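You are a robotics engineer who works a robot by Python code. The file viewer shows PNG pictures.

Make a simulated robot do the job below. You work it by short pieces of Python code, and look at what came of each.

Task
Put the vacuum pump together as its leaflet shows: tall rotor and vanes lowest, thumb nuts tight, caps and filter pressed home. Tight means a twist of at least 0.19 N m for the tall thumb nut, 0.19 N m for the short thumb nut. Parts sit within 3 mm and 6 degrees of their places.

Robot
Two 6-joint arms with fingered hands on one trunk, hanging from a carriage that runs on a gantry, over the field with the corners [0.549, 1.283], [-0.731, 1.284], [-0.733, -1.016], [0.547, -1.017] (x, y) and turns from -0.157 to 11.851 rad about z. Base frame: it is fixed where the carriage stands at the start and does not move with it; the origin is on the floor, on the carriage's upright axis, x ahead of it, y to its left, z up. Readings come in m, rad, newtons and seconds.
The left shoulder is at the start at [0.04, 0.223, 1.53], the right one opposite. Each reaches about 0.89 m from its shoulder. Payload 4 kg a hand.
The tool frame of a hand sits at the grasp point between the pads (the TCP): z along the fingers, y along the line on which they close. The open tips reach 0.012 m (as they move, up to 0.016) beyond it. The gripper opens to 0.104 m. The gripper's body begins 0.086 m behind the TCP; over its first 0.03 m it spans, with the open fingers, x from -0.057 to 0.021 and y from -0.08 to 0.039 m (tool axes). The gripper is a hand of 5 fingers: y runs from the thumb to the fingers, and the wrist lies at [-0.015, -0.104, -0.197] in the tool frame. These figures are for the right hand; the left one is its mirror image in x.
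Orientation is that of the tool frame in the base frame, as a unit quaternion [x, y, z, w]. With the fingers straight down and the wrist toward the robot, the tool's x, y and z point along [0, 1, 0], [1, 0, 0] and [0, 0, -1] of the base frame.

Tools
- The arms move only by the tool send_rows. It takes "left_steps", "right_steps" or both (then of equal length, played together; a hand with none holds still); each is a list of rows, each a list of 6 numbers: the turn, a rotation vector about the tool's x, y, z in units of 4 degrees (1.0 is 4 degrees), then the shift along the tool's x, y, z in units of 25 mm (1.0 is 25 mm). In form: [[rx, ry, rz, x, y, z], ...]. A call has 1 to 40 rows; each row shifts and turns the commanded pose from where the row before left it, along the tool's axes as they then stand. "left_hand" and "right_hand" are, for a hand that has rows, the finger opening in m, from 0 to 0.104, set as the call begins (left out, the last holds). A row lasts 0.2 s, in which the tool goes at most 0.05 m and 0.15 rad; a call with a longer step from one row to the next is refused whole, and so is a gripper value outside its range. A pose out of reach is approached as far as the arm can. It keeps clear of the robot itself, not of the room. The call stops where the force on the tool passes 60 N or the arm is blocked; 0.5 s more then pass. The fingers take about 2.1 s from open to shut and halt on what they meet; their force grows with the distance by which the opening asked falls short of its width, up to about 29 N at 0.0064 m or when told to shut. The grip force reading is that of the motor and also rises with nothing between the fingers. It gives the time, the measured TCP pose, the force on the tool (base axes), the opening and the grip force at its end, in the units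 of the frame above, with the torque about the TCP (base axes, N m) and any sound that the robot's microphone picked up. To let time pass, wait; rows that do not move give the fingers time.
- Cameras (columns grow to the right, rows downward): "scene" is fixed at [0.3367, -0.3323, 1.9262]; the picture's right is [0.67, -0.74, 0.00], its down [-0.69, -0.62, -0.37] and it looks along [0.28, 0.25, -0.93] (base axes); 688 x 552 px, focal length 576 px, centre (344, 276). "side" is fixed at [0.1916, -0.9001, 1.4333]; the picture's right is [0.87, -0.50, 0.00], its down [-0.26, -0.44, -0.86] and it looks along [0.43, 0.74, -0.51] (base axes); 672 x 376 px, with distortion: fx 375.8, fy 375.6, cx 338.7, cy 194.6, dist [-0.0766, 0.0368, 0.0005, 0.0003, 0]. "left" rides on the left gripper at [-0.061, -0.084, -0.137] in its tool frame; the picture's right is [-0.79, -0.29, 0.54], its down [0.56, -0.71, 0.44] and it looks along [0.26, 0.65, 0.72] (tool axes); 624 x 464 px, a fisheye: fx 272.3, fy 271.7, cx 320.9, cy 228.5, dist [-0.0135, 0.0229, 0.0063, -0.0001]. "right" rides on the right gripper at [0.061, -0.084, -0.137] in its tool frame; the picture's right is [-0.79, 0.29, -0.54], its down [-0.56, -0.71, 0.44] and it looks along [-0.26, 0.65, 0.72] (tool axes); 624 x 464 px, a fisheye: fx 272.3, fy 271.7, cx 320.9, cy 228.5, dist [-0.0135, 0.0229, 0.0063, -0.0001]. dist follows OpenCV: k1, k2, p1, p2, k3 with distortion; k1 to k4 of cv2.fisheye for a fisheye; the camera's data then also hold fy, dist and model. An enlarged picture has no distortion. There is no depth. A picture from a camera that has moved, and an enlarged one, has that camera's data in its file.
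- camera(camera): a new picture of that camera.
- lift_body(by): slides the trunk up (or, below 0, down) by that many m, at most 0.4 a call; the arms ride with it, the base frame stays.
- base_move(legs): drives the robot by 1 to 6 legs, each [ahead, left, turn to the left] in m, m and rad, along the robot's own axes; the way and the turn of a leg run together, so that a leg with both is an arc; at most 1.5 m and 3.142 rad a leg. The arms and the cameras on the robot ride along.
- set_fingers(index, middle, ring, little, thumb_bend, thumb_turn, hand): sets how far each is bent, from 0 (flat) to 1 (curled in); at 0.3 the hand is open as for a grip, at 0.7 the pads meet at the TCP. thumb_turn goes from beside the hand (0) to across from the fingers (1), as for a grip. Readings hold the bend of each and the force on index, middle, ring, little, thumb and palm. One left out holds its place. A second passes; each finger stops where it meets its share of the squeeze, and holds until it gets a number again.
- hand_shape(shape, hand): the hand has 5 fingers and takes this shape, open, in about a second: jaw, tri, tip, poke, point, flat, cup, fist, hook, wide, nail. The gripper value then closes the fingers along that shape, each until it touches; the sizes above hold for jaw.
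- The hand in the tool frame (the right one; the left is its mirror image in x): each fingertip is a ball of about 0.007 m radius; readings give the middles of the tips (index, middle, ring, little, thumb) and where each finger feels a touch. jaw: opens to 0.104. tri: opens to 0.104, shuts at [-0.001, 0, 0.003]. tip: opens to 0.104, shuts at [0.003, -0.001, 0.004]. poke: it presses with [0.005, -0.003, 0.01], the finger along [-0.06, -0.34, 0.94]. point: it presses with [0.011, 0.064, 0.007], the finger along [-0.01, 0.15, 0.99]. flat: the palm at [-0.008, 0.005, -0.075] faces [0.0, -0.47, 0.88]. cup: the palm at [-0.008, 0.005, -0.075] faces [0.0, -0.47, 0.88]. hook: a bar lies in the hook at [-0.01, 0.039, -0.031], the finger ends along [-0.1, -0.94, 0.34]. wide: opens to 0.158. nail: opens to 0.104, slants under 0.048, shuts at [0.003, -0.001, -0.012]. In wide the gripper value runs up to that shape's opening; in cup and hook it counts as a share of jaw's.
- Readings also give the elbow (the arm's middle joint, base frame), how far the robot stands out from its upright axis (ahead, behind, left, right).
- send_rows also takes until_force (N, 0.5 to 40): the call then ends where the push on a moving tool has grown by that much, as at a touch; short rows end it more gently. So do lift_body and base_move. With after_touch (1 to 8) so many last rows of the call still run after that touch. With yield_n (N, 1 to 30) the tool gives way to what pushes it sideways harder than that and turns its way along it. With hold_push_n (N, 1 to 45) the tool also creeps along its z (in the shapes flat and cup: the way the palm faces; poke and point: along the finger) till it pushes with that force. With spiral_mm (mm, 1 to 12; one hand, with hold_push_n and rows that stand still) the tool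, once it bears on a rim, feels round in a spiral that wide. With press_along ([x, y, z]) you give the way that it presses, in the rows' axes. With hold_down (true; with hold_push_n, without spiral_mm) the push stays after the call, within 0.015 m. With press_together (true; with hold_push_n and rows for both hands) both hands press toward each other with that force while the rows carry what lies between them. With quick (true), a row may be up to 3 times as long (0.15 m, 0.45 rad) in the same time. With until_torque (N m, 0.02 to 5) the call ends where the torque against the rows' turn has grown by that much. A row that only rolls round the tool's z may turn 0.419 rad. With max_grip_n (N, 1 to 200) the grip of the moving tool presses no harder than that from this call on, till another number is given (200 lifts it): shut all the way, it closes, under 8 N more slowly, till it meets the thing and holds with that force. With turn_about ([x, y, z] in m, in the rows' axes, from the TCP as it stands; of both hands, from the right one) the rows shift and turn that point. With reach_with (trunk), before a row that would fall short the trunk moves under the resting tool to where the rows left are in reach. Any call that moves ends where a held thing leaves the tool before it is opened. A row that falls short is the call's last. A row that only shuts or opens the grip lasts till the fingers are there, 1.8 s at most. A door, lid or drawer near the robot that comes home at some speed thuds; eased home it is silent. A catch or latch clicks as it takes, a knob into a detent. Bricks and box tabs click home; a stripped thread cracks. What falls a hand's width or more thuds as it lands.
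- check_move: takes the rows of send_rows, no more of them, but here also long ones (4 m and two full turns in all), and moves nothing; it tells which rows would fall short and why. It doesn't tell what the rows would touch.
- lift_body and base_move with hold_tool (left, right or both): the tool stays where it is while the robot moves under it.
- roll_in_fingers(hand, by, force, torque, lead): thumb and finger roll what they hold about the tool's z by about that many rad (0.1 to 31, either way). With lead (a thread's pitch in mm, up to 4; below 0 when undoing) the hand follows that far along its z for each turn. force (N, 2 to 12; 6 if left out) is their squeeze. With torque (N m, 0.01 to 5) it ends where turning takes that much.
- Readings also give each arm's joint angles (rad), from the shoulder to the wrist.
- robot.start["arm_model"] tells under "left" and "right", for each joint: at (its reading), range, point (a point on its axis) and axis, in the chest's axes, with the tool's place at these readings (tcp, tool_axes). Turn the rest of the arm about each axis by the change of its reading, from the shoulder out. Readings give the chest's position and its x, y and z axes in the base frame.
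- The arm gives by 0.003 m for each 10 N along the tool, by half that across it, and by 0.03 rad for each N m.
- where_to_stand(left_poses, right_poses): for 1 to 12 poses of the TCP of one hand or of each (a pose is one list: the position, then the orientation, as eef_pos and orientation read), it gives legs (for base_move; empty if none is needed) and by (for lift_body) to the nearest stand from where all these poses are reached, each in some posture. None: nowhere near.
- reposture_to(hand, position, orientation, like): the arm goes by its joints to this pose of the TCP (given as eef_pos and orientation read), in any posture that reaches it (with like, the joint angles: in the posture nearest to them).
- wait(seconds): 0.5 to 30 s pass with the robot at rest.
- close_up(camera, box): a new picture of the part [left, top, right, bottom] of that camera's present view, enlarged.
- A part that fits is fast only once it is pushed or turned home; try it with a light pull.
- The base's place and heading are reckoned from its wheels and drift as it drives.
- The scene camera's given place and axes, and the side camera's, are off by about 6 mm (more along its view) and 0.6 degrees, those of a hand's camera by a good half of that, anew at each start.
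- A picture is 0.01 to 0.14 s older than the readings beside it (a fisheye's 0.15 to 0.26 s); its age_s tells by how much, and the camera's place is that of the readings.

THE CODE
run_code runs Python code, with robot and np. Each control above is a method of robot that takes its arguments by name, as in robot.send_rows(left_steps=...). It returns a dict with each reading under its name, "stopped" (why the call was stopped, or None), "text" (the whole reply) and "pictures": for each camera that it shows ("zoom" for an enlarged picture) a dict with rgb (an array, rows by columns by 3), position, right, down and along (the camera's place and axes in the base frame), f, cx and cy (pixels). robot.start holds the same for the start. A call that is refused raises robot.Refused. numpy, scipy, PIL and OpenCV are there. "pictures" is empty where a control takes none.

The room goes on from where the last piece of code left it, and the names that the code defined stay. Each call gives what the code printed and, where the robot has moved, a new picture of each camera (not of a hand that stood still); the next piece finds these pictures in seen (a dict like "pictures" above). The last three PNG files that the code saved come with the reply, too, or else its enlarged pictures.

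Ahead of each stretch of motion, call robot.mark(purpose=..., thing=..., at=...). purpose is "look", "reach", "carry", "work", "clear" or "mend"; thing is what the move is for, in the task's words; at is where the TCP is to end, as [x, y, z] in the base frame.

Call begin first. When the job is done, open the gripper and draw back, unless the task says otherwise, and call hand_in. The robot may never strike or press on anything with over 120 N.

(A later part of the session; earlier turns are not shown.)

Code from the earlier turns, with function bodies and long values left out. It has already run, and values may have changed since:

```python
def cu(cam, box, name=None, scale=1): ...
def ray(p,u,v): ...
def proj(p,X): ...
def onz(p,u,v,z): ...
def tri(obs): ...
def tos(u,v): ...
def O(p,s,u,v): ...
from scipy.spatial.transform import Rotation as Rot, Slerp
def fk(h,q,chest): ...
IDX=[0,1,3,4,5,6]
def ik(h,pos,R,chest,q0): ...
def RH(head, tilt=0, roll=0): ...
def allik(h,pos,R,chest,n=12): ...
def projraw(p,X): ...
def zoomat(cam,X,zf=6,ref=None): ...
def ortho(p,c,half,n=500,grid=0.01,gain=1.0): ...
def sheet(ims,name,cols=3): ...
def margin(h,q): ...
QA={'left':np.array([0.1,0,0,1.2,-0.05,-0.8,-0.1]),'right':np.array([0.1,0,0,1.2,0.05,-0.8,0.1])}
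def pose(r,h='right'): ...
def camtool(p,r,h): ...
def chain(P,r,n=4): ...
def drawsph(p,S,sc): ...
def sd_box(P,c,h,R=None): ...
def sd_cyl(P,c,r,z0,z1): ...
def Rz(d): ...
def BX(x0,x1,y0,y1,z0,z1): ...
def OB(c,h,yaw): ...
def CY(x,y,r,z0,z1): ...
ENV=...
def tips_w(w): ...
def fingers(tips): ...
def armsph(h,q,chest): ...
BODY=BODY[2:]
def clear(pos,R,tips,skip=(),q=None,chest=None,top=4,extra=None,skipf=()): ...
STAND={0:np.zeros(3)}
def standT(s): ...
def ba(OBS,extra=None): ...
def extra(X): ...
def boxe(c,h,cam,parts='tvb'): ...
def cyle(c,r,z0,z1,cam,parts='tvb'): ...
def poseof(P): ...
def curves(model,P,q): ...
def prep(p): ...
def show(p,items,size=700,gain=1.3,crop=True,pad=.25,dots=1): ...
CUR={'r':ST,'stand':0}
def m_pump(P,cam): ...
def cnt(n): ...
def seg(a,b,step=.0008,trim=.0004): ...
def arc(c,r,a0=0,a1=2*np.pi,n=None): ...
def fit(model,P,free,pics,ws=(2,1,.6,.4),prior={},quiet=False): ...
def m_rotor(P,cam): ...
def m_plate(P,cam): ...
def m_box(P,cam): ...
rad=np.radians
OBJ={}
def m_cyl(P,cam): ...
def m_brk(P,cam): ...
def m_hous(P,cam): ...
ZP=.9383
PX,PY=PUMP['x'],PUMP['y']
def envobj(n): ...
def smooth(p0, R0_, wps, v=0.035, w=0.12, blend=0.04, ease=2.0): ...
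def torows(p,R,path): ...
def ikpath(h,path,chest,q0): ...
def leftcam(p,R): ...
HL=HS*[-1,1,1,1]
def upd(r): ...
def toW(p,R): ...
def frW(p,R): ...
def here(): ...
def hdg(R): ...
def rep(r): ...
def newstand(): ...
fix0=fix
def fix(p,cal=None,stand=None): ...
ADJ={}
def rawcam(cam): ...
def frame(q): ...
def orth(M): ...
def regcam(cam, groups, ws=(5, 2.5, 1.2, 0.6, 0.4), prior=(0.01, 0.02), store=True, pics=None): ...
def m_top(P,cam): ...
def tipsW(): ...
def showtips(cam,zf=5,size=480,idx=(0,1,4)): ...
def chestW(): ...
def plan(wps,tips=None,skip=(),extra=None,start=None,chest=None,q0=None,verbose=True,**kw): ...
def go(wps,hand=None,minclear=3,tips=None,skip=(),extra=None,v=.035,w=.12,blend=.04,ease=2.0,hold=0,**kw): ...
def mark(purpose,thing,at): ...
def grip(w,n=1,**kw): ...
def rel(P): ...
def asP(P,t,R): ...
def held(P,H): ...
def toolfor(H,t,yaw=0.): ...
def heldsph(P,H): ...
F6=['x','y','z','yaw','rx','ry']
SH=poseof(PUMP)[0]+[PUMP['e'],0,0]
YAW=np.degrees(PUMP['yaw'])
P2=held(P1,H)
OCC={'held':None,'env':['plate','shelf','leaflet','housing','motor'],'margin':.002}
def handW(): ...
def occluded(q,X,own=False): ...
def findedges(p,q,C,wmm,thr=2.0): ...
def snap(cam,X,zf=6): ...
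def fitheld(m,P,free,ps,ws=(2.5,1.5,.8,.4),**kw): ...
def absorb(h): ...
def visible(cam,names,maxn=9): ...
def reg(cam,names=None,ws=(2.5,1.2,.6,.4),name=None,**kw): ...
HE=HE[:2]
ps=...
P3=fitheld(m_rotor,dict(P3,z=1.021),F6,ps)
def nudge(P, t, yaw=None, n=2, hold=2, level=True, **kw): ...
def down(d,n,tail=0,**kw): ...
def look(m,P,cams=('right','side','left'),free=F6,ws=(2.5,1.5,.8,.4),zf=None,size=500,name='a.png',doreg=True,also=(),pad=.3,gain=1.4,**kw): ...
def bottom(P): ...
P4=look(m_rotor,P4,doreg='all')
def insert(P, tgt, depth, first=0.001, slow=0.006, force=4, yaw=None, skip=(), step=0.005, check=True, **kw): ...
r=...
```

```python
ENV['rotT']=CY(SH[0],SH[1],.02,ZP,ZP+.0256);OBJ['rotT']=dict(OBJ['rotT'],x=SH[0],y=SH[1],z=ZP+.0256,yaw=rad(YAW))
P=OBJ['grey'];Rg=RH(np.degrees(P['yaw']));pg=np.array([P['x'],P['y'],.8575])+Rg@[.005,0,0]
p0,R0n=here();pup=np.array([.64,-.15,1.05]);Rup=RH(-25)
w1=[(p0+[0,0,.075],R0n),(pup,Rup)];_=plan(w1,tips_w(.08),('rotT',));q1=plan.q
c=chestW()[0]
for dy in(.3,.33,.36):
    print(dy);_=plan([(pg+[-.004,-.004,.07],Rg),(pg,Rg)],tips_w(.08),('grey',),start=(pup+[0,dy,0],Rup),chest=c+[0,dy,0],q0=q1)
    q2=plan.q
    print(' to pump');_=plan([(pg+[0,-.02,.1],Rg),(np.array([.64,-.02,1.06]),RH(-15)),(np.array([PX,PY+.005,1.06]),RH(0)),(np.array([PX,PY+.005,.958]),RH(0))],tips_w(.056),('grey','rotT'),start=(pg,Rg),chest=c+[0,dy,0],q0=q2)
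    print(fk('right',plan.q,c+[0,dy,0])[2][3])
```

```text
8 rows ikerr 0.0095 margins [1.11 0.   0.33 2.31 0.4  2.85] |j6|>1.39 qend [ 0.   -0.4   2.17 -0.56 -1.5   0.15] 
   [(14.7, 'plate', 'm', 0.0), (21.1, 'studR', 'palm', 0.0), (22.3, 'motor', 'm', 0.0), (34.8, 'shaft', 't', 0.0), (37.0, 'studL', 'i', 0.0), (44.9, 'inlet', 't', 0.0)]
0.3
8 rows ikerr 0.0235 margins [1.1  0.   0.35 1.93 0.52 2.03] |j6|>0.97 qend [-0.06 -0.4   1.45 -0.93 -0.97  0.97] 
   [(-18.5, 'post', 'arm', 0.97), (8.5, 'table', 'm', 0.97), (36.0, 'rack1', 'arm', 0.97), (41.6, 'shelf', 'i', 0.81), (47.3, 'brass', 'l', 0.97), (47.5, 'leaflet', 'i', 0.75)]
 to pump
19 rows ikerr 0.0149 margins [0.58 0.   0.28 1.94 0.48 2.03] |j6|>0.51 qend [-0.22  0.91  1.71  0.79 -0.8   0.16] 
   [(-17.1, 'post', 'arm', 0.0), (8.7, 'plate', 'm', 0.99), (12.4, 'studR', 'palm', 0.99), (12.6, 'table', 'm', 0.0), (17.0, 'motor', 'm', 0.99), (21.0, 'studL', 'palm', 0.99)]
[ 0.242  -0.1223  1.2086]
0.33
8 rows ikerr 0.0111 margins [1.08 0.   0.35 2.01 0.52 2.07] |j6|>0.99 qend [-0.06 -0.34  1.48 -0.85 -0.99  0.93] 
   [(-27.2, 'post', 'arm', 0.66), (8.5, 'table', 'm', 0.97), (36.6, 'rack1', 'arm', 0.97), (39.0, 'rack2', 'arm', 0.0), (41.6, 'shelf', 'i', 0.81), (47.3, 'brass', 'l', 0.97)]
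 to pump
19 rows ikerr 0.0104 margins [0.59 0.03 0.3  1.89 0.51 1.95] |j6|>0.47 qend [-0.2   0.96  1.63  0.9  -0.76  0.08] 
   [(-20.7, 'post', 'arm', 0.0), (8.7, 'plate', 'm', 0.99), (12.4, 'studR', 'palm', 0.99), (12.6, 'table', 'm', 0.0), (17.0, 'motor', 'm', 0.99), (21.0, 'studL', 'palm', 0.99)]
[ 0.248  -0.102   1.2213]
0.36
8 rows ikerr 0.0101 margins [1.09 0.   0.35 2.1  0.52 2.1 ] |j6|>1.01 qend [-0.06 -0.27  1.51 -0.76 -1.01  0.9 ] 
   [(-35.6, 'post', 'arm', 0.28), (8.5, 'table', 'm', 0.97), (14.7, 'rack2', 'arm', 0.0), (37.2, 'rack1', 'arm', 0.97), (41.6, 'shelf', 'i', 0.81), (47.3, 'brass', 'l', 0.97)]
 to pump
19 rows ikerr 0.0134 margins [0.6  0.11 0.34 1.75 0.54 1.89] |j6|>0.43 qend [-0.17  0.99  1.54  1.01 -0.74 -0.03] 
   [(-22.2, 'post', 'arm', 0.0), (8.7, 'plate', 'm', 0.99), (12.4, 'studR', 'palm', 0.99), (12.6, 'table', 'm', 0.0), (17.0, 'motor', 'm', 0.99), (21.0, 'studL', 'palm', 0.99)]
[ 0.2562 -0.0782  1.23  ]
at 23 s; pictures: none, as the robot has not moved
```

```python
def armW(q,c,Rc):
    A=armsph('right',q,c);A[:,:3]=(A[:,:3]-c)@Rc.T+c;return A
def clear(pos,R,tips,skip=(),q=None,chest=None,top=4,extra=None,Rc=np.eye(3)):
    F,lab=fingers(tips);S=np.vstack([BODY,F]);lab=['wrist']+['flange']*26+['palm']*24+['cam']*(len(BODY)-51)+lab
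    if extra is not None: S=np.vstack([S,extra]);lab=lab+['held']*len(extra)
    P=S[:,:3]@R.T+pos;r=S[:,3]
    if q is not None:
        A=armW(q,chest,Rc);P=np.vstack([P,A[:,:3]]);r=np.r_[r,A[:,3]];lab=lab+['arm']*len(A)
    res=[]
    for k,f in ENV.items():
        if k in skip: continue
        d=f(P)-r;i=d.argmin();res.append((round(float(d[i])*1000,1),k,lab[i]))
    return sorted(res)[:top]
def plan(wps,tips=None,skip=(),extra=None,start=None,chest=None,q0=None,verbose=True,ch=0.,**kw):
    p0,R0_=start or here();path=smooth(p0,R0_,wps,**kw)
    c,Rc=chestW() if chest is None else (np.array(chest),Rz(ch))
    tips=np.array(CUR['r']['right_fingertips']) if tips is None else tips
    fine=[];pp,RR=p0,R0_
    for p,R in path:
        n=int(max(np.linalg.norm(p-pp)/.008,Rot.from_matrix(R@RR.T).magnitude()/.06))+1;sl=Slerp([0,1],Rot.from_matrix([RR,R]))
        fine+=[(pp+(p-pp)*(k+1)/n,sl((k+1)/n).as_matrix()) for k in range(n)];pp,RR=p,R
    q=np.array(CUR['r']['right_joint angles'] if q0 is None else q0);worst={};em=0;mg=np.full(6,9.);j6=9
    for i,(p,R) in enumerate(fine):
        q,e=ik('right',Rc.T@(p-c)+c,Rc.T@R,c,q);em=max(em,e);mg=np.minimum(mg,margin('right',q));j6=min(j6,abs(q[5]))
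        for d,k,l in clear(p,R,tips,skip,q,c,6,extra,Rc):
            if k not in worst or d<worst[k][0]: worst[k]=(d,k,l,round(i/len(fine),2))
    if verbose: print(len(path),'rows ikerr %.4f'%em,'margins',np.round(mg,2),'|j6|>%.2f'%j6,'qend',np.round(q[IDX],2),'\n  ',sorted(worst.values())[:6])
    plan.worst=min(worst.values())[0];plan.err=em;plan.q=q
    return path
def test(p,R,c,ch=0,tips=None,skip=(),top=3,extra=None):
    c=np.array(c,float);Rc=Rz(ch);q,e=ik('right',Rc.T@(p-c)+c,Rc.T@R,c,QA['right'])
    if e>1e-3: return None
    return clear(p,R,tips,skip,q,c,top,extra,Rc),np.round(q[IDX],2),round(float(margin('right',q).min()),2)
out=[]
for cx,cy,ch in((.22,.40,0),(.22,.36,0),(.22,.33,0),(.22,.28,15),(.2,.25,25),(.2,.3,15),(.2,.2,30)):
  for tl in(0,-8,-15):
    for rl in(0,6,12):
        t=test(pg,RH(-40.9,tl,rl),[cx,cy,1.42],ch,tips_w(.08),('grey','table'))
        if t: out.append((t[0][0][0],cx,cy,ch,tl,rl,t))
for o in sorted(out,key=lambda o:(abs(o[4])+o[5],-o[0])):
    if o[0]>12:print(o[1:])
```

```text
(0.2, 0.2, 30, 0, 6, ([(17.7, 'post', 'arm'), (40.4, 'rack1', 'arm'), (43.5, 'brass', 'l')], array([-0.12, -0.33,  1.53, -0.97, -1.17,  1.47]), 0.07))
(0.2, 0.25, 25, 0, 6, ([(12.6, 'post', 'arm'), (39.2, 'rack1', 'arm'), (43.5, 'brass', 'l')], array([-0.15, -0.31,  1.57, -0.92, -1.12,  1.37]), 0.09))
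(0.2, 0.2, 30, -8, 0, ([(34.4, 'post', 'arm'), (45.0, 'brass', 'l'), (46.0, 'shelf', 'i')], array([-0.04, -0.29,  1.54, -0.79, -1.35,  1.32]), 0.11))
(0.2, 0.25, 25, -8, 0, ([(33.1, 'post', 'arm'), (45.0, 'brass', 'l'), (46.0, 'shelf', 'i')], array([-0.06, -0.27,  1.57, -0.74, -1.32,  1.23]), 0.13))
(0.2, 0.3, 15, -8, 0, ([(20.0, 'post', 'arm'), (45.0, 'brass', 'l'), (46.0, 'shelf', 'i')], array([-0.03, -0.31,  1.53, -0.75, -1.24,  1.08]), 0.1))
(0.22, 0.28, 15, -8, 0, ([(19.9, 'post', 'arm'), (45.0, 'brass', 'l'), (46.0, 'shelf', 'i')], array([-0.07, -0.38,  1.54, -0.82, -1.21,  1.09]), 0.02))
(0.2, 0.2, 30, 0, 12, ([(21.5, 'post', 'arm'), (40.6, 'brass', 'l'), (46.4, 'rack1', 'arm')], array([-0.18, -0.33,  1.57, -0.96, -1.06,  1.53]), 0.07))
(0.2, 0.25, 25, 0, 12, ([(20.0, 'post', 'arm'), (40.6, 'brass', 'l'), (44.7, 'rack1', 'arm')], array([-0.2 , -0.3 ,  1.61, -0.89, -1.02,  1.43]), 0.11))
(0.22, 0.28, 15, 0, 12, ([(13.6, 'post', 'arm'), (40.6, 'brass', 'l'), (43.6, 'rack1', 'arm')], array([-0.21, -0.39,  1.59, -0.92, -0.9 ,  1.27]), 0.01))
(0.2, 0.3, 15, 0, 12, ([(13.3, 'post', 'arm'), (40.6, 'brass', 'l'), (43.6, 'rack1', 'arm')], array([-0.17, -0.32,  1.59, -0.84, -0.94,  1.25]), 0.08))
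(0.2, 0.2, 30, -8, 6, ([(37.0, 'post', 'arm'), (41.5, 'brass', 'l'), (48.8, 'shelf', 'i')], array([-0.1 , -0.29,  1.59, -0.76, -1.26,  1.37]), 0.11))
(0.2, 0.25, 25, -8, 6, ([(33.9, 'post', 'arm'), (41.5, 'brass', 'l'), (48.8, 'shelf', 'i')], array([-0.12, -0.26,  1.63, -0.7 , -1.23,  1.27]), 0.14))
(0.2, 0.3, 15, -8, 6, ([(30.3, 'post', 'arm'), (41.5, 'brass', 'l'), (48.8, 'shelf', 'i')], array([-0.08, -0.29,  1.59, -0.69, -1.16,  1.11]), 0.11))
(0.22, 0.28, 15, -8, 6, ([(29.9, 'post', 'arm'), (41.5, 'brass', 'l'), (48.8, 'shelf', 'i')], array([-0.12, -0.37,  1.6 , -0.76, -1.13,  1.11]), 0.03))
(0.2, 0.25, 25, -15, 0, ([(43.2, 'shelf', 'i'), (43.3, 'brass', 'l'), (51.3, 'leaflet', 'palm')], array([-0.03, -0.22,  1.6 , -0.57, -1.41,  1.17]), 0.18))
(0.2, 0.2, 30, -15, 0, ([(43.2, 'shelf', 'i'), (43.3, 'brass', 'l'), (51.3, 'leaflet', 'palm')], array([-0.02, -0.24,  1.58, -0.61, -1.44,  1.26]), 0.16))
(0.2, 0.3, 15, -15, 0, ([(40.0, 'post', 'arm'), (43.2, 'shelf', 'i'), (43.3, 'brass', 'l')], array([ 0.01, -0.26,  1.54, -0.58, -1.35,  1.02]), 0.14))
(0.22, 0.28, 15, -15, 0, ([(39.6, 'post', 'arm'), (43.2, 'shelf', 'i'), (43.3, 'brass', 'l')], array([-0.03, -0.33,  1.56, -0.66, -1.33,  1.02]), 0.07))
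(0.2, 0.25, 25, -8, 12, ([(39.1, 'brass', 'l'), (39.3, 'post', 'arm'), (51.6, 'shelf', 'i')], array([-0.17, -0.25,  1.67, -0.67, -1.14,  1.32]), 0.15))
(0.2, 0.2, 30, -8, 12, ([(39.1, 'brass', 'l'), (42.6, 'post', 'arm'), (51.6, 'shelf', 'i')], array([-0.15, -0.29,  1.64, -0.74, -1.16,  1.42]), 0.11))
(0.2, 0.3, 15, -8, 12, ([(33.8, 'post', 'arm'), (39.1, 'brass', 'l'), (51.6, 'shelf', 'i')], array([-0.13, -0.28,  1.63, -0.63, -1.08,  1.14]), 0.12))
(0.22, 0.28, 15, -8, 12, ([(33.6, 'post', 'arm'), (39.1, 'brass', 'l'), (51.6, 'shelf', 'i')], array([-0.17, -0.35,  1.65, -0.7 , -1.05,  1.14]), 0.05))
(0.22, 0.36, 0, -8, 12, ([(18.6, 'post', 'arm'), (39.1, 'brass', 'l'), (51.6, 'shelf', 'i')], array([-0.08, -0.36,  1.58, -0.59, -1.  ,  0.87]), 0.04))
(0.22, 0.4, 0, -8, 12, ([(17.3, 'post', 'arm'), (39.1, 'brass', 'l'), (51.6, 'shelf', 'i')], array([-0.08, -0.26,  1.62, -0.48, -1.04,  0.85]), 0.14))
(0.22, 0.28, 15, -15, 6, ([(40.2, 'brass', 'l'), (46.4, 'post', 'arm'), (47.0, 'shelf', 'i')], array([-0.08, -0.32,  1.62, -0.59, -1.26,  1.05]), 0.08))
(0.2, 0.25, 25, -15, 6, ([(40.2, 'brass', 'l'), (47.0, 'shelf', 'i'), (56.3, 'leaflet', 'palm')], array([-0.09, -0.21,  1.66, -0.53, -1.33,  1.22]), 0.19))
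(0.2, 0.3, 15, -15, 6, ([(40.2, 'brass', 'l'), (47.0, 'shelf', 'i'), (47.2, 'post', 'arm')], array([-0.04, -0.24,  1.61, -0.52, -1.28,  1.05]), 0.16))
(0.2, 0.2, 30, -15, 6, ([(40.2, 'brass', 'l'), (47.0, 'shelf', 'i'), (56.3, 'leaflet', 'palm')], array([-0.07, -0.24,  1.63, -0.58, -1.35,  1.31]), 0.16))
(0.22, 0.36, 0, -15, 6, ([(22.3, 'post', 'arm'), (40.2, 'brass', 'l'), (47.0, 'shelf', 'i')], array([ 0.02, -0.34,  1.52, -0.55, -1.2 ,  0.82]), 0.06))
(0.22, 0.4, 0, -15, 6, ([(20.6, 'post', 'arm'), (40.2, 'brass', 'l'), (47.0, 'shelf', 'i')], array([ 0.02, -0.24,  1.56, -0.44, -1.24,  0.79]), 0.16))
(0.22, 0.28, 15, -15, 12, ([(38.2, 'brass', 'l'), (50.4, 'shelf', 'i'), (56.1, 'post', 'arm')], array([-0.13, -0.31,  1.68, -0.53, -1.18,  1.09]), 0.1))
(0.2, 0.25, 25, -15, 12, ([(38.2, 'brass', 'l'), (50.4, 'shelf', 'i'), (59.8, 'post', 'arm')], array([-0.14, -0.2 ,  1.71, -0.48, -1.25,  1.27]), 0.2))
(0.2, 0.3, 15, -15, 12, ([(38.2, 'brass', 'l'), (50.4, 'shelf', 'i'), (56.5, 'post', 'arm')], array([-0.08, -0.23,  1.66, -0.46, -1.21,  1.09]), 0.17))
(0.2, 0.2, 30, -15, 12, ([(38.2, 'brass', 'l'), (50.4, 'shelf', 'i'), (61.2, 'leaflet', 'i')], array([-0.13, -0.24,  1.68, -0.55, -1.26,  1.36]), 0.16))
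(0.22, 0.33, 0, -15, 12, ([(35.4, 'post', 'arm'), (38.2, 'brass', 'l'), (50.4, 'shelf', 'i')], array([-0.02, -0.39,  1.54, -0.54, -1.12,  0.85]), 0.01))
(0.22, 0.36, 0, -15, 12, ([(33.7, 'post', 'arm'), (38.2, 'brass', 'l'), (50.4, 'shelf', 'i')], array([-0.02, -0.32,  1.58, -0.45, -1.15,  0.83]), 0.08))
(0.22, 0.4, 0, -15, 12, ([(32.7, 'post', 'arm'), (38.2, 'brass', 'l'), (50.4, 'shelf', 'i')], array([-0.02, -0.21,  1.62, -0.34, -1.18,  0.82]), 0.19))
at 23 s; pictures: none, as the robot has not moved
```

```python
for c,ch in(([.2,.22,1.42],27),([.18,.2,1.42],32),([.17,.17,1.42],35),([.17,.2,1.38],32)):
    print(c,ch)
    for n,p,R,sk in(('grey',pg,RH(-40.9,-6,0),('grey','table')),('pumplo',np.array([PX,PY,.958]),RH(0,-6),('rotT','plate','motor')),('pumphi',np.array([PX,PY,1.06]),RH(0,-6),()),('vT2',np.array([.633,-.443,.868]),RH(0),('vT2','rail','table')),('brass',np.array([.592,.056,.85]),RH(-6),('brass','table')),('rotS',np.array([.567,-.203,.853]),RH(21,12),('rotS','table'))):
        print('  ',n,test(p,R,c,ch,tips_w(.07),sk,2))
```

```text
[0.2, 0.22, 1.42] 27
   grey ([(27.1, 'post', 'arm'), (45.3, 'brass', 'l')], array([-0.05, -0.31,  1.53, -0.83, -1.3 ,  1.3 ]), 0.09)
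   pumplo None
   pumphi None
   vT2 ([(36.2, 'orange', 'm'), (38.4, 'blackN2', 'l')], array([-0.73,  0.95,  0.64, -0.07,  0.56,  1.35]), 0.42)
   brass ([(8.4, 'black', 'r'), (44.3, 'plate', 'palm')], array([-0.58,  0.  ,  1.94, -0.45, -0.85,  0.79]), 0.4)
   rotS None
[0.18, 0.2, 1.42] 32
   grey ([(29.1, 'post', 'arm'), (45.3, 'brass', 'l')], array([-0.02, -0.24,  1.51, -0.77, -1.36,  1.36]), 0.16)
   pumplo None
   pumphi None
   vT2 ([(36.2, 'orange', 'm'), (38.4, 'blackN2', 'l')], array([-0.88,  0.95,  0.77,  0.21,  0.47,  1.22]), 0.27)
   brass ([(8.4, 'black', 'r'), (44.3, 'plate', 'palm')], array([-0.57,  0.04,  1.92, -0.47, -0.89,  0.91]), 0.44)
   rotS None
[0.17, 0.17, 1.42] 35
   grey ([(31.0, 'post', 'arm'), (45.3, 'brass', 'l')], array([ 0.03, -0.23,  1.46, -0.77, -1.39,  1.42]), 0.17)
   pumplo None
   pumphi None
   vT2 ([(36.2, 'orange', 'm'), (38.4, 'blackN2', 'l')], array([-1.09,  1.02,  1.07,  0.83,  0.33,  0.77]), 0.06)
   brass ([(8.4, 'black', 'r'), (44.3, 'plate', 'palm')], array([-0.54,  0.  ,  1.91, -0.52, -0.92,  0.94]), 0.4)
   rotS None
[0.17, 0.2, 1.38] 32
   grey ([(29.1, 'post', 'arm'), (45.3, 'brass', 'l')], array([ 0.01, -0.25,  1.61, -0.77, -1.46,  1.28]), 0.15)
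   pumplo None
   pumphi None
   vT2 None
   brass ([(8.4, 'black', 'r'), (44.3, 'plate', 'palm')], array([-0.57,  0.06,  2.06, -0.42, -1.02,  0.85]), 0.45)
   rotS None
at 23 s; pictures: none, as the robot has not moved
```

```python
def base():
    c,Rc=chestW();return np.array([c[0],c[1],np.degrees(np.arctan2(Rc[1,0],Rc[0,0]))])
def legto(b0,b1):
    th=rad(b1[2]-b0[2]);d=Rz(-b0[2])@np.r_[np.array(b1[:2])-b0[:2],0];k=1 if abs(th)<1e-6 else np.sin(th/2)/(th/2)
    d=Rz(-np.degrees(th/2))@d/k;return [float(d[0]),float(d[1]),float(th)]
def baseat(b0,leg,s):
    th=leg[2]*s;k=1 if abs(th)<1e-6 else np.sin(th/2)/(th/2)
    d=Rz(b0[2]+np.degrees(th/2))@np.array([leg[0],leg[1],0])*s*k;return np.array([b0[0]+d[0],b0[1]+d[1],b0[2]+np.degrees(th)])
def ride(p,R,b0,b1):
    D=Rz(b1[2]-b0[2]);return np.r_[b1[:2],0]+D@(p-np.r_[b0[:2],0]),D@R
def simdrive(b1,p=None,R=None,q=None,b0=None,tips=None,extra=None,skip=()):
    if p is None: p,R=here()
    q=np.array(CUR['r']['right_joint angles']) if q is None else q;b0=base() if b0 is None else np.array(b0);leg=legto(b0,b1);cz=chestW()[0][2]
    tips=np.array(CUR['r']['right_fingertips']) if tips is None else tips;worst={};pl,Rl_=toW(*pose(CUR['r'],'left'));pl,Rl_=ride(pl,Rl_,base(),b0)
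    for s in np.linspace(0,1,25):
        b=baseat(b0,leg,s);pp,RR=ride(p,R,b0,b);res=clear(pp,RR,tips,skip,q,np.r_[b[:2],cz],6,extra,Rz(b[2]))
        a,A=ride(pl,Rl_,b0,b);X=HL[:,:3]@A.T+a;res+=[(round(float((ENV[k](X)-HL[:,3]).min())*1000,1),k+'_L','left') for k in('post','rack1','table')]
        for d,k,l in res:
            if k not in worst or d<worst[k][0]: worst[k]=(d,k,l,round(float(s),2))
    print('drive',np.round(leg,3),sorted(worst.values())[:5]);simdrive.worst=min(worst.values())[0];return leg,pp,RR
def drive(b1,minclear=12,**kw):
    leg,_,_=simdrive(b1,**kw);assert simdrive.worst>minclear
    r=upd(robot.base_move(legs=[leg]));newstand();rep(r);print('  base',base());return r
BR=base();BG=np.array([.18,.2,32.]);cz=chestW()[0][2];print(BR)
Rg=RH(-40.9,-6,0);p0,R0n=here()
pup,Rup=ride(np.array([.655,.15,1.05]),RH(-20,-6),BG,BR);print(pup,hdg(Rup))
w1=[(p0+[0,0,.08],R0n),(pup,Rup)];_=plan(w1,tips_w(.08),('rotT',));q1=plan.q
leg,p2,R2=simdrive(BG,pup,Rup,q1,tips=tips_w(.08))
_=plan([(pg+[-.002,-.004,.06],Rg),(pg,Rg)],tips_w(.08),('grey',),start=(p2,R2),chest=np.r_[BG[:2],cz],ch=BG[2],q0=q1)
```

```text
[0.2185 0.0722 0.3438]
[ 0.5966 -0.2197  1.05  ] [-51.6562  -6.       0.    ]
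12 rows ikerr 0.0000 margins [1.11 0.18 0.29 2.23 0.25 2.4 ] |j6|>1.39 qend [-0.01 -0.22  2.21 -0.64 -1.75  0.6 ] 
   [(14.6, 'plate', 'm', 0.0), (17.6, 'studR', 'i', 0.7), (22.3, 'motor', 'm', 0.0), (34.8, 'shaft', 't', 0.0), (37.0, 'studL', 'i', 0.0), (44.9, 'inlet', 't', 0.0)]
drive [-0.001  0.135  0.553] [(18.1, 'studR', 'i', 0.12), (19.1, 'studL', 'm', 0.38), (45.3, 'shaft', 'm', 0.25), (69.4, 'rack2', 'arm', 1.0), (70.2, 'rotT', 'm', 0.25)]
8 rows ikerr 0.0000 margins [1.11 0.12 0.32 2.08 0.27 1.63] |j6|>1.36 qend [-0.02 -0.24  1.5  -0.77 -1.36  1.37] 
   [(3.6, 'table', 'm', 0.97), (29.2, 'post', 'arm', 0.94), (38.2, 'shelf', 'i', 0.78), (43.5, 'leaflet', 'i', 0.72), (45.6, 'brass', 'l', 0.97), (52.9, 'rack1', 'arm', 0.97)]
at 23 s; pictures: none, as the robot has not moved
```

```python
for c,ch in(([.18,.2,cz],32),([.17,.17,cz],35),([.17,.14,cz],40),([.16,.15,cz],40)):
    for tl,rl in((0,5),(-2,5),(-2,7)):
        print(c[:2],ch,tl,rl,test(pg,RH(-40.9,tl,rl),c,ch,tips_w(.08),('grey',),2))
```

```text
[0.18, 0.2] 32 0 5 ([(7.6, 'table', 'm'), (17.6, 'post', 'arm')], array([-0.08, -0.27,  1.51, -0.91, -1.22,  1.48]), 0.13)
[0.18, 0.2] 32 -2 5 ([(6.0, 'table', 'm'), (22.1, 'post', 'arm')], array([-0.07, -0.26,  1.52, -0.86, -1.24,  1.45]), 0.14)
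[0.18, 0.2] 32 -2 7 ([(5.7, 'table', 'm'), (23.4, 'post', 'arm')], array([-0.09, -0.26,  1.54, -0.85, -1.21,  1.47]), 0.14)
[0.17, 0.17] 35 0 5 ([(7.6, 'table', 'm'), (17.5, 'post', 'arm')], array([-0.03, -0.26,  1.46, -0.91, -1.26,  1.54]), 0.14)
[0.17, 0.17] 35 -2 5 ([(6.0, 'table', 'm'), (23.1, 'post', 'arm')], array([-0.03, -0.25,  1.47, -0.86, -1.27,  1.51]), 0.15)
[0.17, 0.17] 35 -2 7 ([(5.7, 'table', 'm'), (23.6, 'post', 'arm')], array([-0.05, -0.25,  1.49, -0.86, -1.24,  1.53]), 0.15)
[0.17, 0.14] 40 0 5 ([(7.6, 'table', 'm'), (17.9, 'post', 'arm')], array([-0.02, -0.24,  1.45, -0.89, -1.31,  1.6 ]), 0.16)
[0.17, 0.14] 40 -2 5 ([(6.0, 'table', 'm'), (23.3, 'post', 'arm')], array([-0.02, -0.23,  1.47, -0.84, -1.33,  1.58]), 0.17)
[0.17, 0.14] 40 -2 7 ([(5.7, 'table', 'm'), (24.3, 'post', 'arm')], array([-0.04, -0.23,  1.49, -0.85, -1.29,  1.6 ]), 0.17)
[0.16, 0.15] 40 0 5 ([(7.6, 'table', 'm'), (17.9, 'post', 'arm')], array([-0.02, -0.21,  1.46, -0.86, -1.32,  1.59]), 0.2)
[0.16, 0.15] 40 -2 5 ([(6.0, 'table', 'm'), (23.2, 'post', 'arm')], array([-0.02, -0.2 ,  1.48, -0.81, -1.33,  1.57]), 0.21)
[0.16, 0.15] 40 -2 7 ([(5.7, 'table', 'm'), (24.2, 'post', 'arm')], array([-0.04, -0.19,  1.49, -0.81, -1.3 ,  1.59]), 0.21)
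at 23 s; pictures: none, as the robot has not moved
```

```python
BG=np.array([.17,.18,35.]);Rg=RH(-40.9,-1.5,5);pg=np.array([OBJ['grey']['x'],OBJ['grey']['y'],.8555])+Rg@[.005,0,0]
pup,Rup=ride(np.array([.66,.145,1.055]),RH(-18,-1.5,5),BG,BR)
OCC['held']=None
mark('clear','tall rotor',pup)
r=grip(.052)
p0,R0n=here()
r=go([(p0+[0,0,.085],R0n),(pup,Rup)],hand=.08,tips=tips_w(.06),skip=('rotT',))
mark('reach','grey stator',pg)
r=drive(BG)
```

```text
t 24.7 stop:None W [ 0.6638 -0.1659  0.9618] [ 0.69 -3.38  4.24] F [0.1, 0.6, -0.4] M [-0.01, 0.0, -0.01] w 0.0506 ff [0.0, 0.0, 0.1, 0.0, 0.0, 0.1]
  > right joints allow a turn about the tool's z of: [0.175, -1.745]
  tips [[0.0087, 0.0329, 0.0042], [-0.01, 0.0333, 0.0034], [-0.0289, 0.0331, 0.0008], [-0.0501, 0.0332, -0.0109], [0.0002, -0.0353, 0.0029]] grip 0.0 bend [0.5, 0.5, 0.5, 0.5, 0.51, 1.0]
13 rows ikerr 0.0000 margins [1.09 0.23 0.25 2.28 0.35 2.31] |j6|>1.39 qend [-0.07 -0.17  2.26 -0.58 -1.66  0.69] 
   [(13.7, 'plate', 'm', 0.0), (20.7, 'studR', 'palm', 0.0), (22.0, 'motor', 'm', 0.0), (26.0, 'shaft', 't', 0.0), (38.4, 'studL', 'i', 0.0), (50.6, 'inlet', 't', 0.0)]
t 27.6 stop:None W [ 0.602  -0.2339  1.0572] [-52.55  -1.46   5.34] F [-0.7, 0.2, -0.6] M [-0.02, -0.01, 0.02] w 0.0813 ff [0.0, 0.0, 0.1, 0.0, 0.0, 0.1]
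  > right joints allow a turn about the tool's z of: [0.0, -2.967]
  miss mm [0.34 1.33 2.2 ] deg [ 0.17 -0.29  0.09]
drive [-0.014  0.119  0.605] [(27.0, 'studR', 'm', 0.21), (31.4, 'studL', 'r', 0.42), (55.2, 'shaft', 'm', 0.29), (74.7, 'leaflet', 'i', 0.75), (76.9, 'post_L', 'left', 0.0)]
t 29.7 stop:None W [0.6586 0.1401 1.0573] [-18.77  -1.42   5.11] F [0.1, -0.2, 0.7] M [0.03, 0.01, 0.02] w 0.0813 ff [0.0, 0.0, 0.1, 0.1, 0.1, 0.1]
  base [ 0.1719  0.1838 33.9316]
at 30 s; pictures: scene, right, left, side
```

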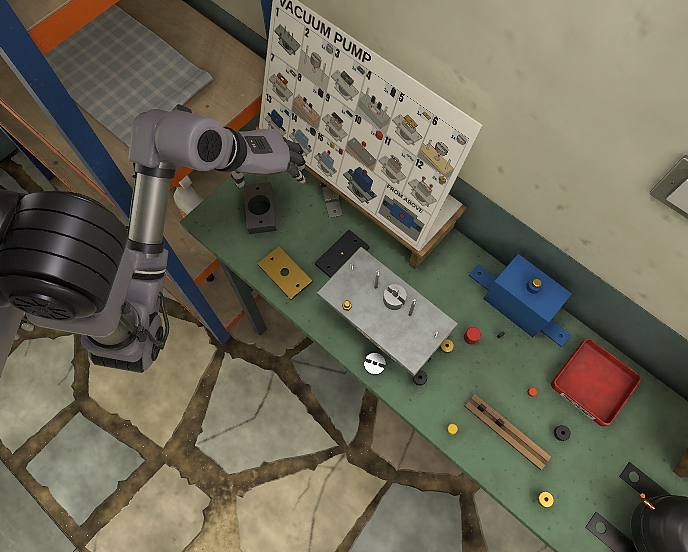

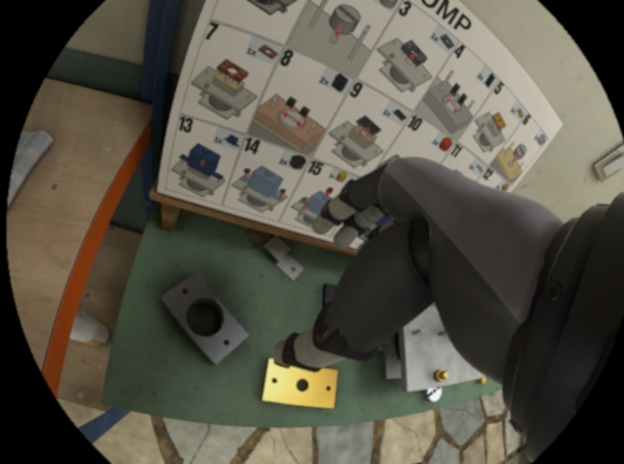

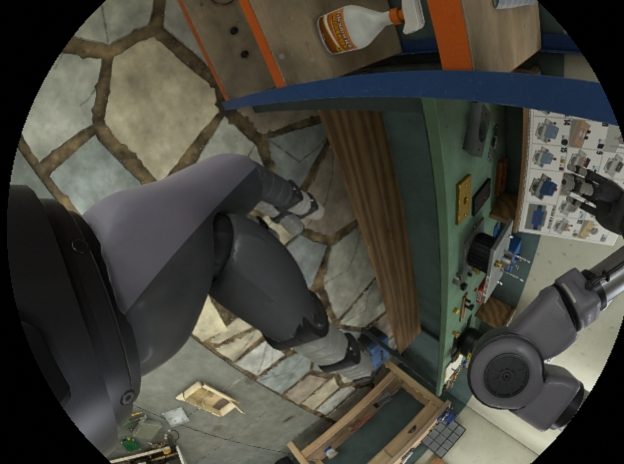

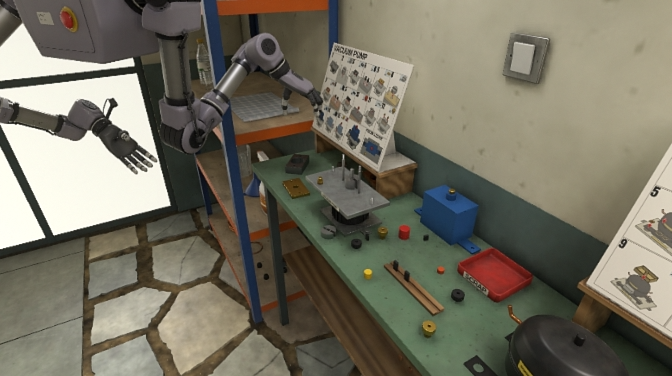

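```python
def restand(names=None,ws=(10,6,3,1.5,.8,.4),**kw):
    ADJ.pop('right',None);pics=reg('right',names,ws=ws,prior=(.02,.04),**kw);a=ADJ['right'];t,R=HE[-1]['tool']
    raw=rawcam('right');raw.pop('adj',None);q0=fix0(raw)
    D=a['pose'][1]@orth(frame(q0)).T;p,_=here();ptrue=a['pose'][0]+D@(p-q0['position'])
    dth=np.arctan2(D[1,0]-D[0,1],D[0,0]+D[1,1]);s=STAND[CUR['stand']].copy();s[2]+=dth;STAND[CUR['stand']]=s;s[:2]+=(ptrue-here()[0])[:2]
    print('stand',s*[1000,1000,57.3],'dz',(ptrue-p)[2]*1000);return pics
restand(name='b.png')
ps=[snap(k,SH+[0,0,.02]) for k in('scene','side')]
OBJ['rotT']=fit(m_rotor,OBJ['rotT'],F6,ps,(1.5,.8,.4));print((bottom(OBJ['rotT'])-SH)*1000)
def post_model(P,cam): return [np.array([[x,y,z] for z in np.linspace(.7,1.35,60)]) for x in(0,P['w']) for y in(0,P['w'])]
POST=dict(x=.445,y=.33,z=0,yaw=0,w=.04)
pq=[snap('scene',[.46,.35,1.05],2.5),snap('side',[.46,.35,1.05],2.5),snap('left',[.46,.35,1.05],2.5)]
sheet([show(ps[0],[(m_rotor,OBJ['rotT'])],600)]+[show(p,[(post_model,POST)],600,crop=False) for p in pq],'a.png',2)
```

```text
['grey', 'brass', 'rotS', 'bracket']
right reg [-1.23  2.99 -1.05] [-0.04 -0.15  0.03] [(374, 0.89), (293, 0.81), (223, 0.89), (345, 0.86)]
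stand [1.6173 2.154  0.0319] dz -1.2654489276087144
{'x': 661.82, 'y': -163.34, 'z': 964.28, 'yaw': -1.41, 'rx': -0.06, 'ry': 0.05} [('scene', 342, 0.92), ('side', 279, 0.74)]
[ 0.0845 -0.3574  0.3831]
at 30 s; pictures: b.png, a.png
```

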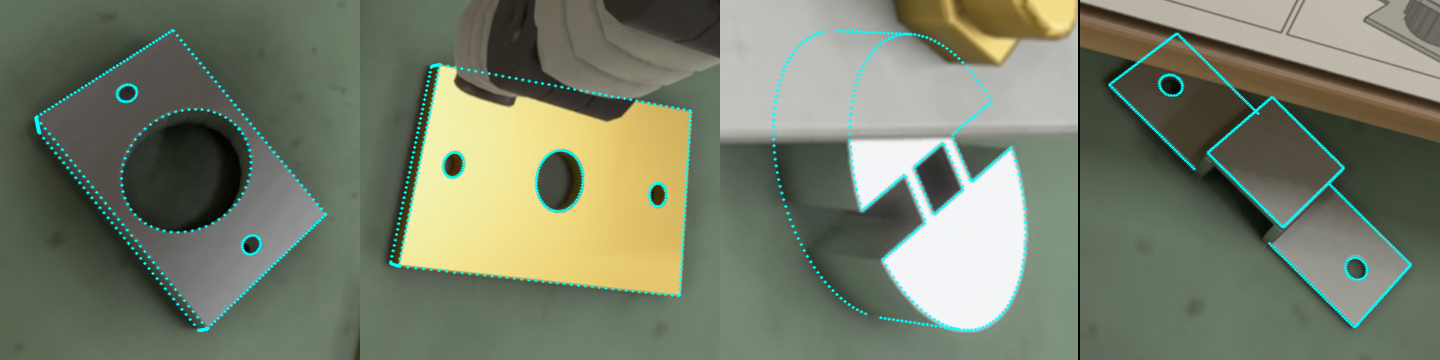

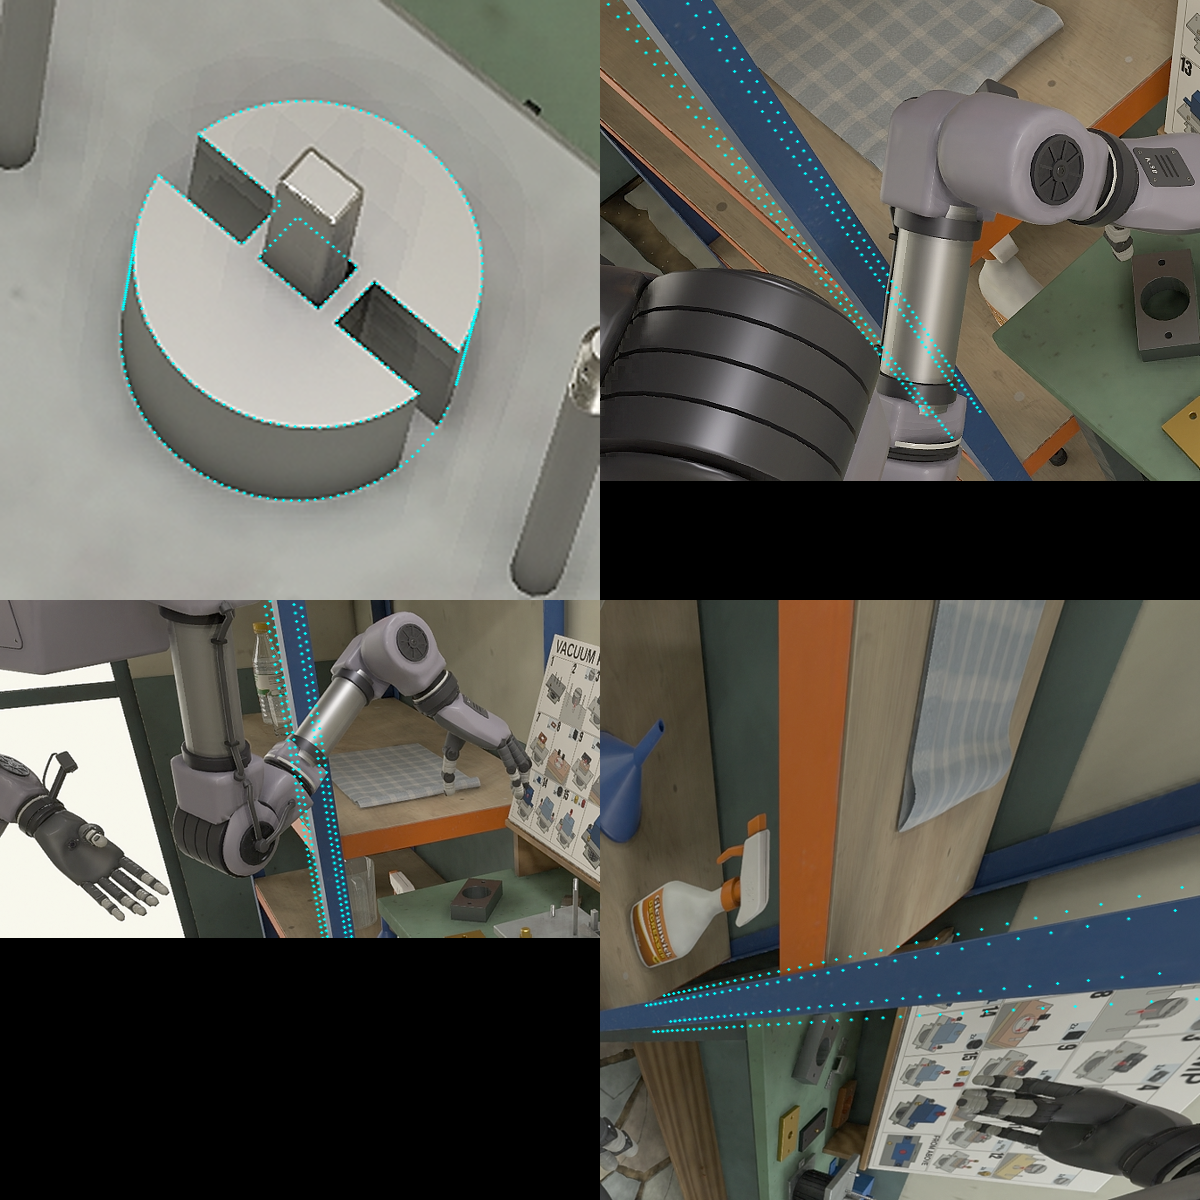

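```python
ENV['post']=BX(.453,.499,.329,.374,0,2);OBJ['rotT']['h']=.026
_=plan([(pg+[-.002,-.004,.06],Rg),(pg,Rg)],tips_w(.08),('grey',))
r=go([(pg+[-.002,-.004,.085],Rg),(pg+[0,0,.035],Rg)],skip=('grey',),hold=2,minclear=12)
restand(ws=(3,1.5,.8,.4));print(here()[0]-pg)
```

```text
9 rows ikerr 0.0000 margins [1.05 0.12 0.27 2.   0.37 1.51] |j6|>1.25 qend [-0.05 -0.24  1.49 -0.86 -1.25  1.5 ] 
   [(4.9, 'table', 'm', 0.96), (17.2, 'post', 'arm', 0.96), (42.1, 'shelf', 'i', 0.61), (43.0, 'brass', 'l', 0.96), (43.5, 'rack1', 'arm', 0.96), (46.8, 'leaflet', 'i', 0.61)]
8 rows ikerr 0.0000 margins [1.07 0.1  0.27 2.   0.37 1.59] |j6|>1.33 qend [-0.05 -0.27  1.61 -0.86 -1.33  1.41] 
   [(16.9, 'post', 'arm', 0.96), (39.7, 'table', 'm', 0.96), (41.1, 'shelf', 'i', 0.83), (46.4, 'leaflet', 'i', 0.75), (62.1, 'brass', 'l', 0.96), (73.3, 'rack1', 'arm', 0.96)]
t 30.6 stop:None W [0.6598 0.1473 1.0489] [-20.2   -1.45   5.34] F [0.3, 1.2, -0.1] M [0.0, 0.03, 0.0] w 0.0813 ff [0.1, 0.1, 0.0, 0.0, 0.0, 0.1]
  > right hand out of reach, approached as far as the arm can: row 2 (row 2: the arm would meet the robot's body; short by 0.022 m and 0.07 rad)
  > right joints allow a turn about the tool's z of: [0.0, -2.967]
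  miss mm [ -6.66 -52.71 157.96] deg [ 0.27 -0.22 20.69]
['grey', 'brass', 'rotS', 'bracket']
right reg [-0.34 -1.41 -0.64] [-0.07 -0.06 -0.08] [(373, 0.88), (270, 0.78), (219, 0.79), (356, 0.87)]
stand [ 0.2776 -0.5134 -0.0455] dz -1.1639401920520154
[-0.0076 -0.0554  0.193 ]
at 31 s; pictures: scene, right, side, 228_zoom.png, 229_zoom.png, 230_zoom.png
```

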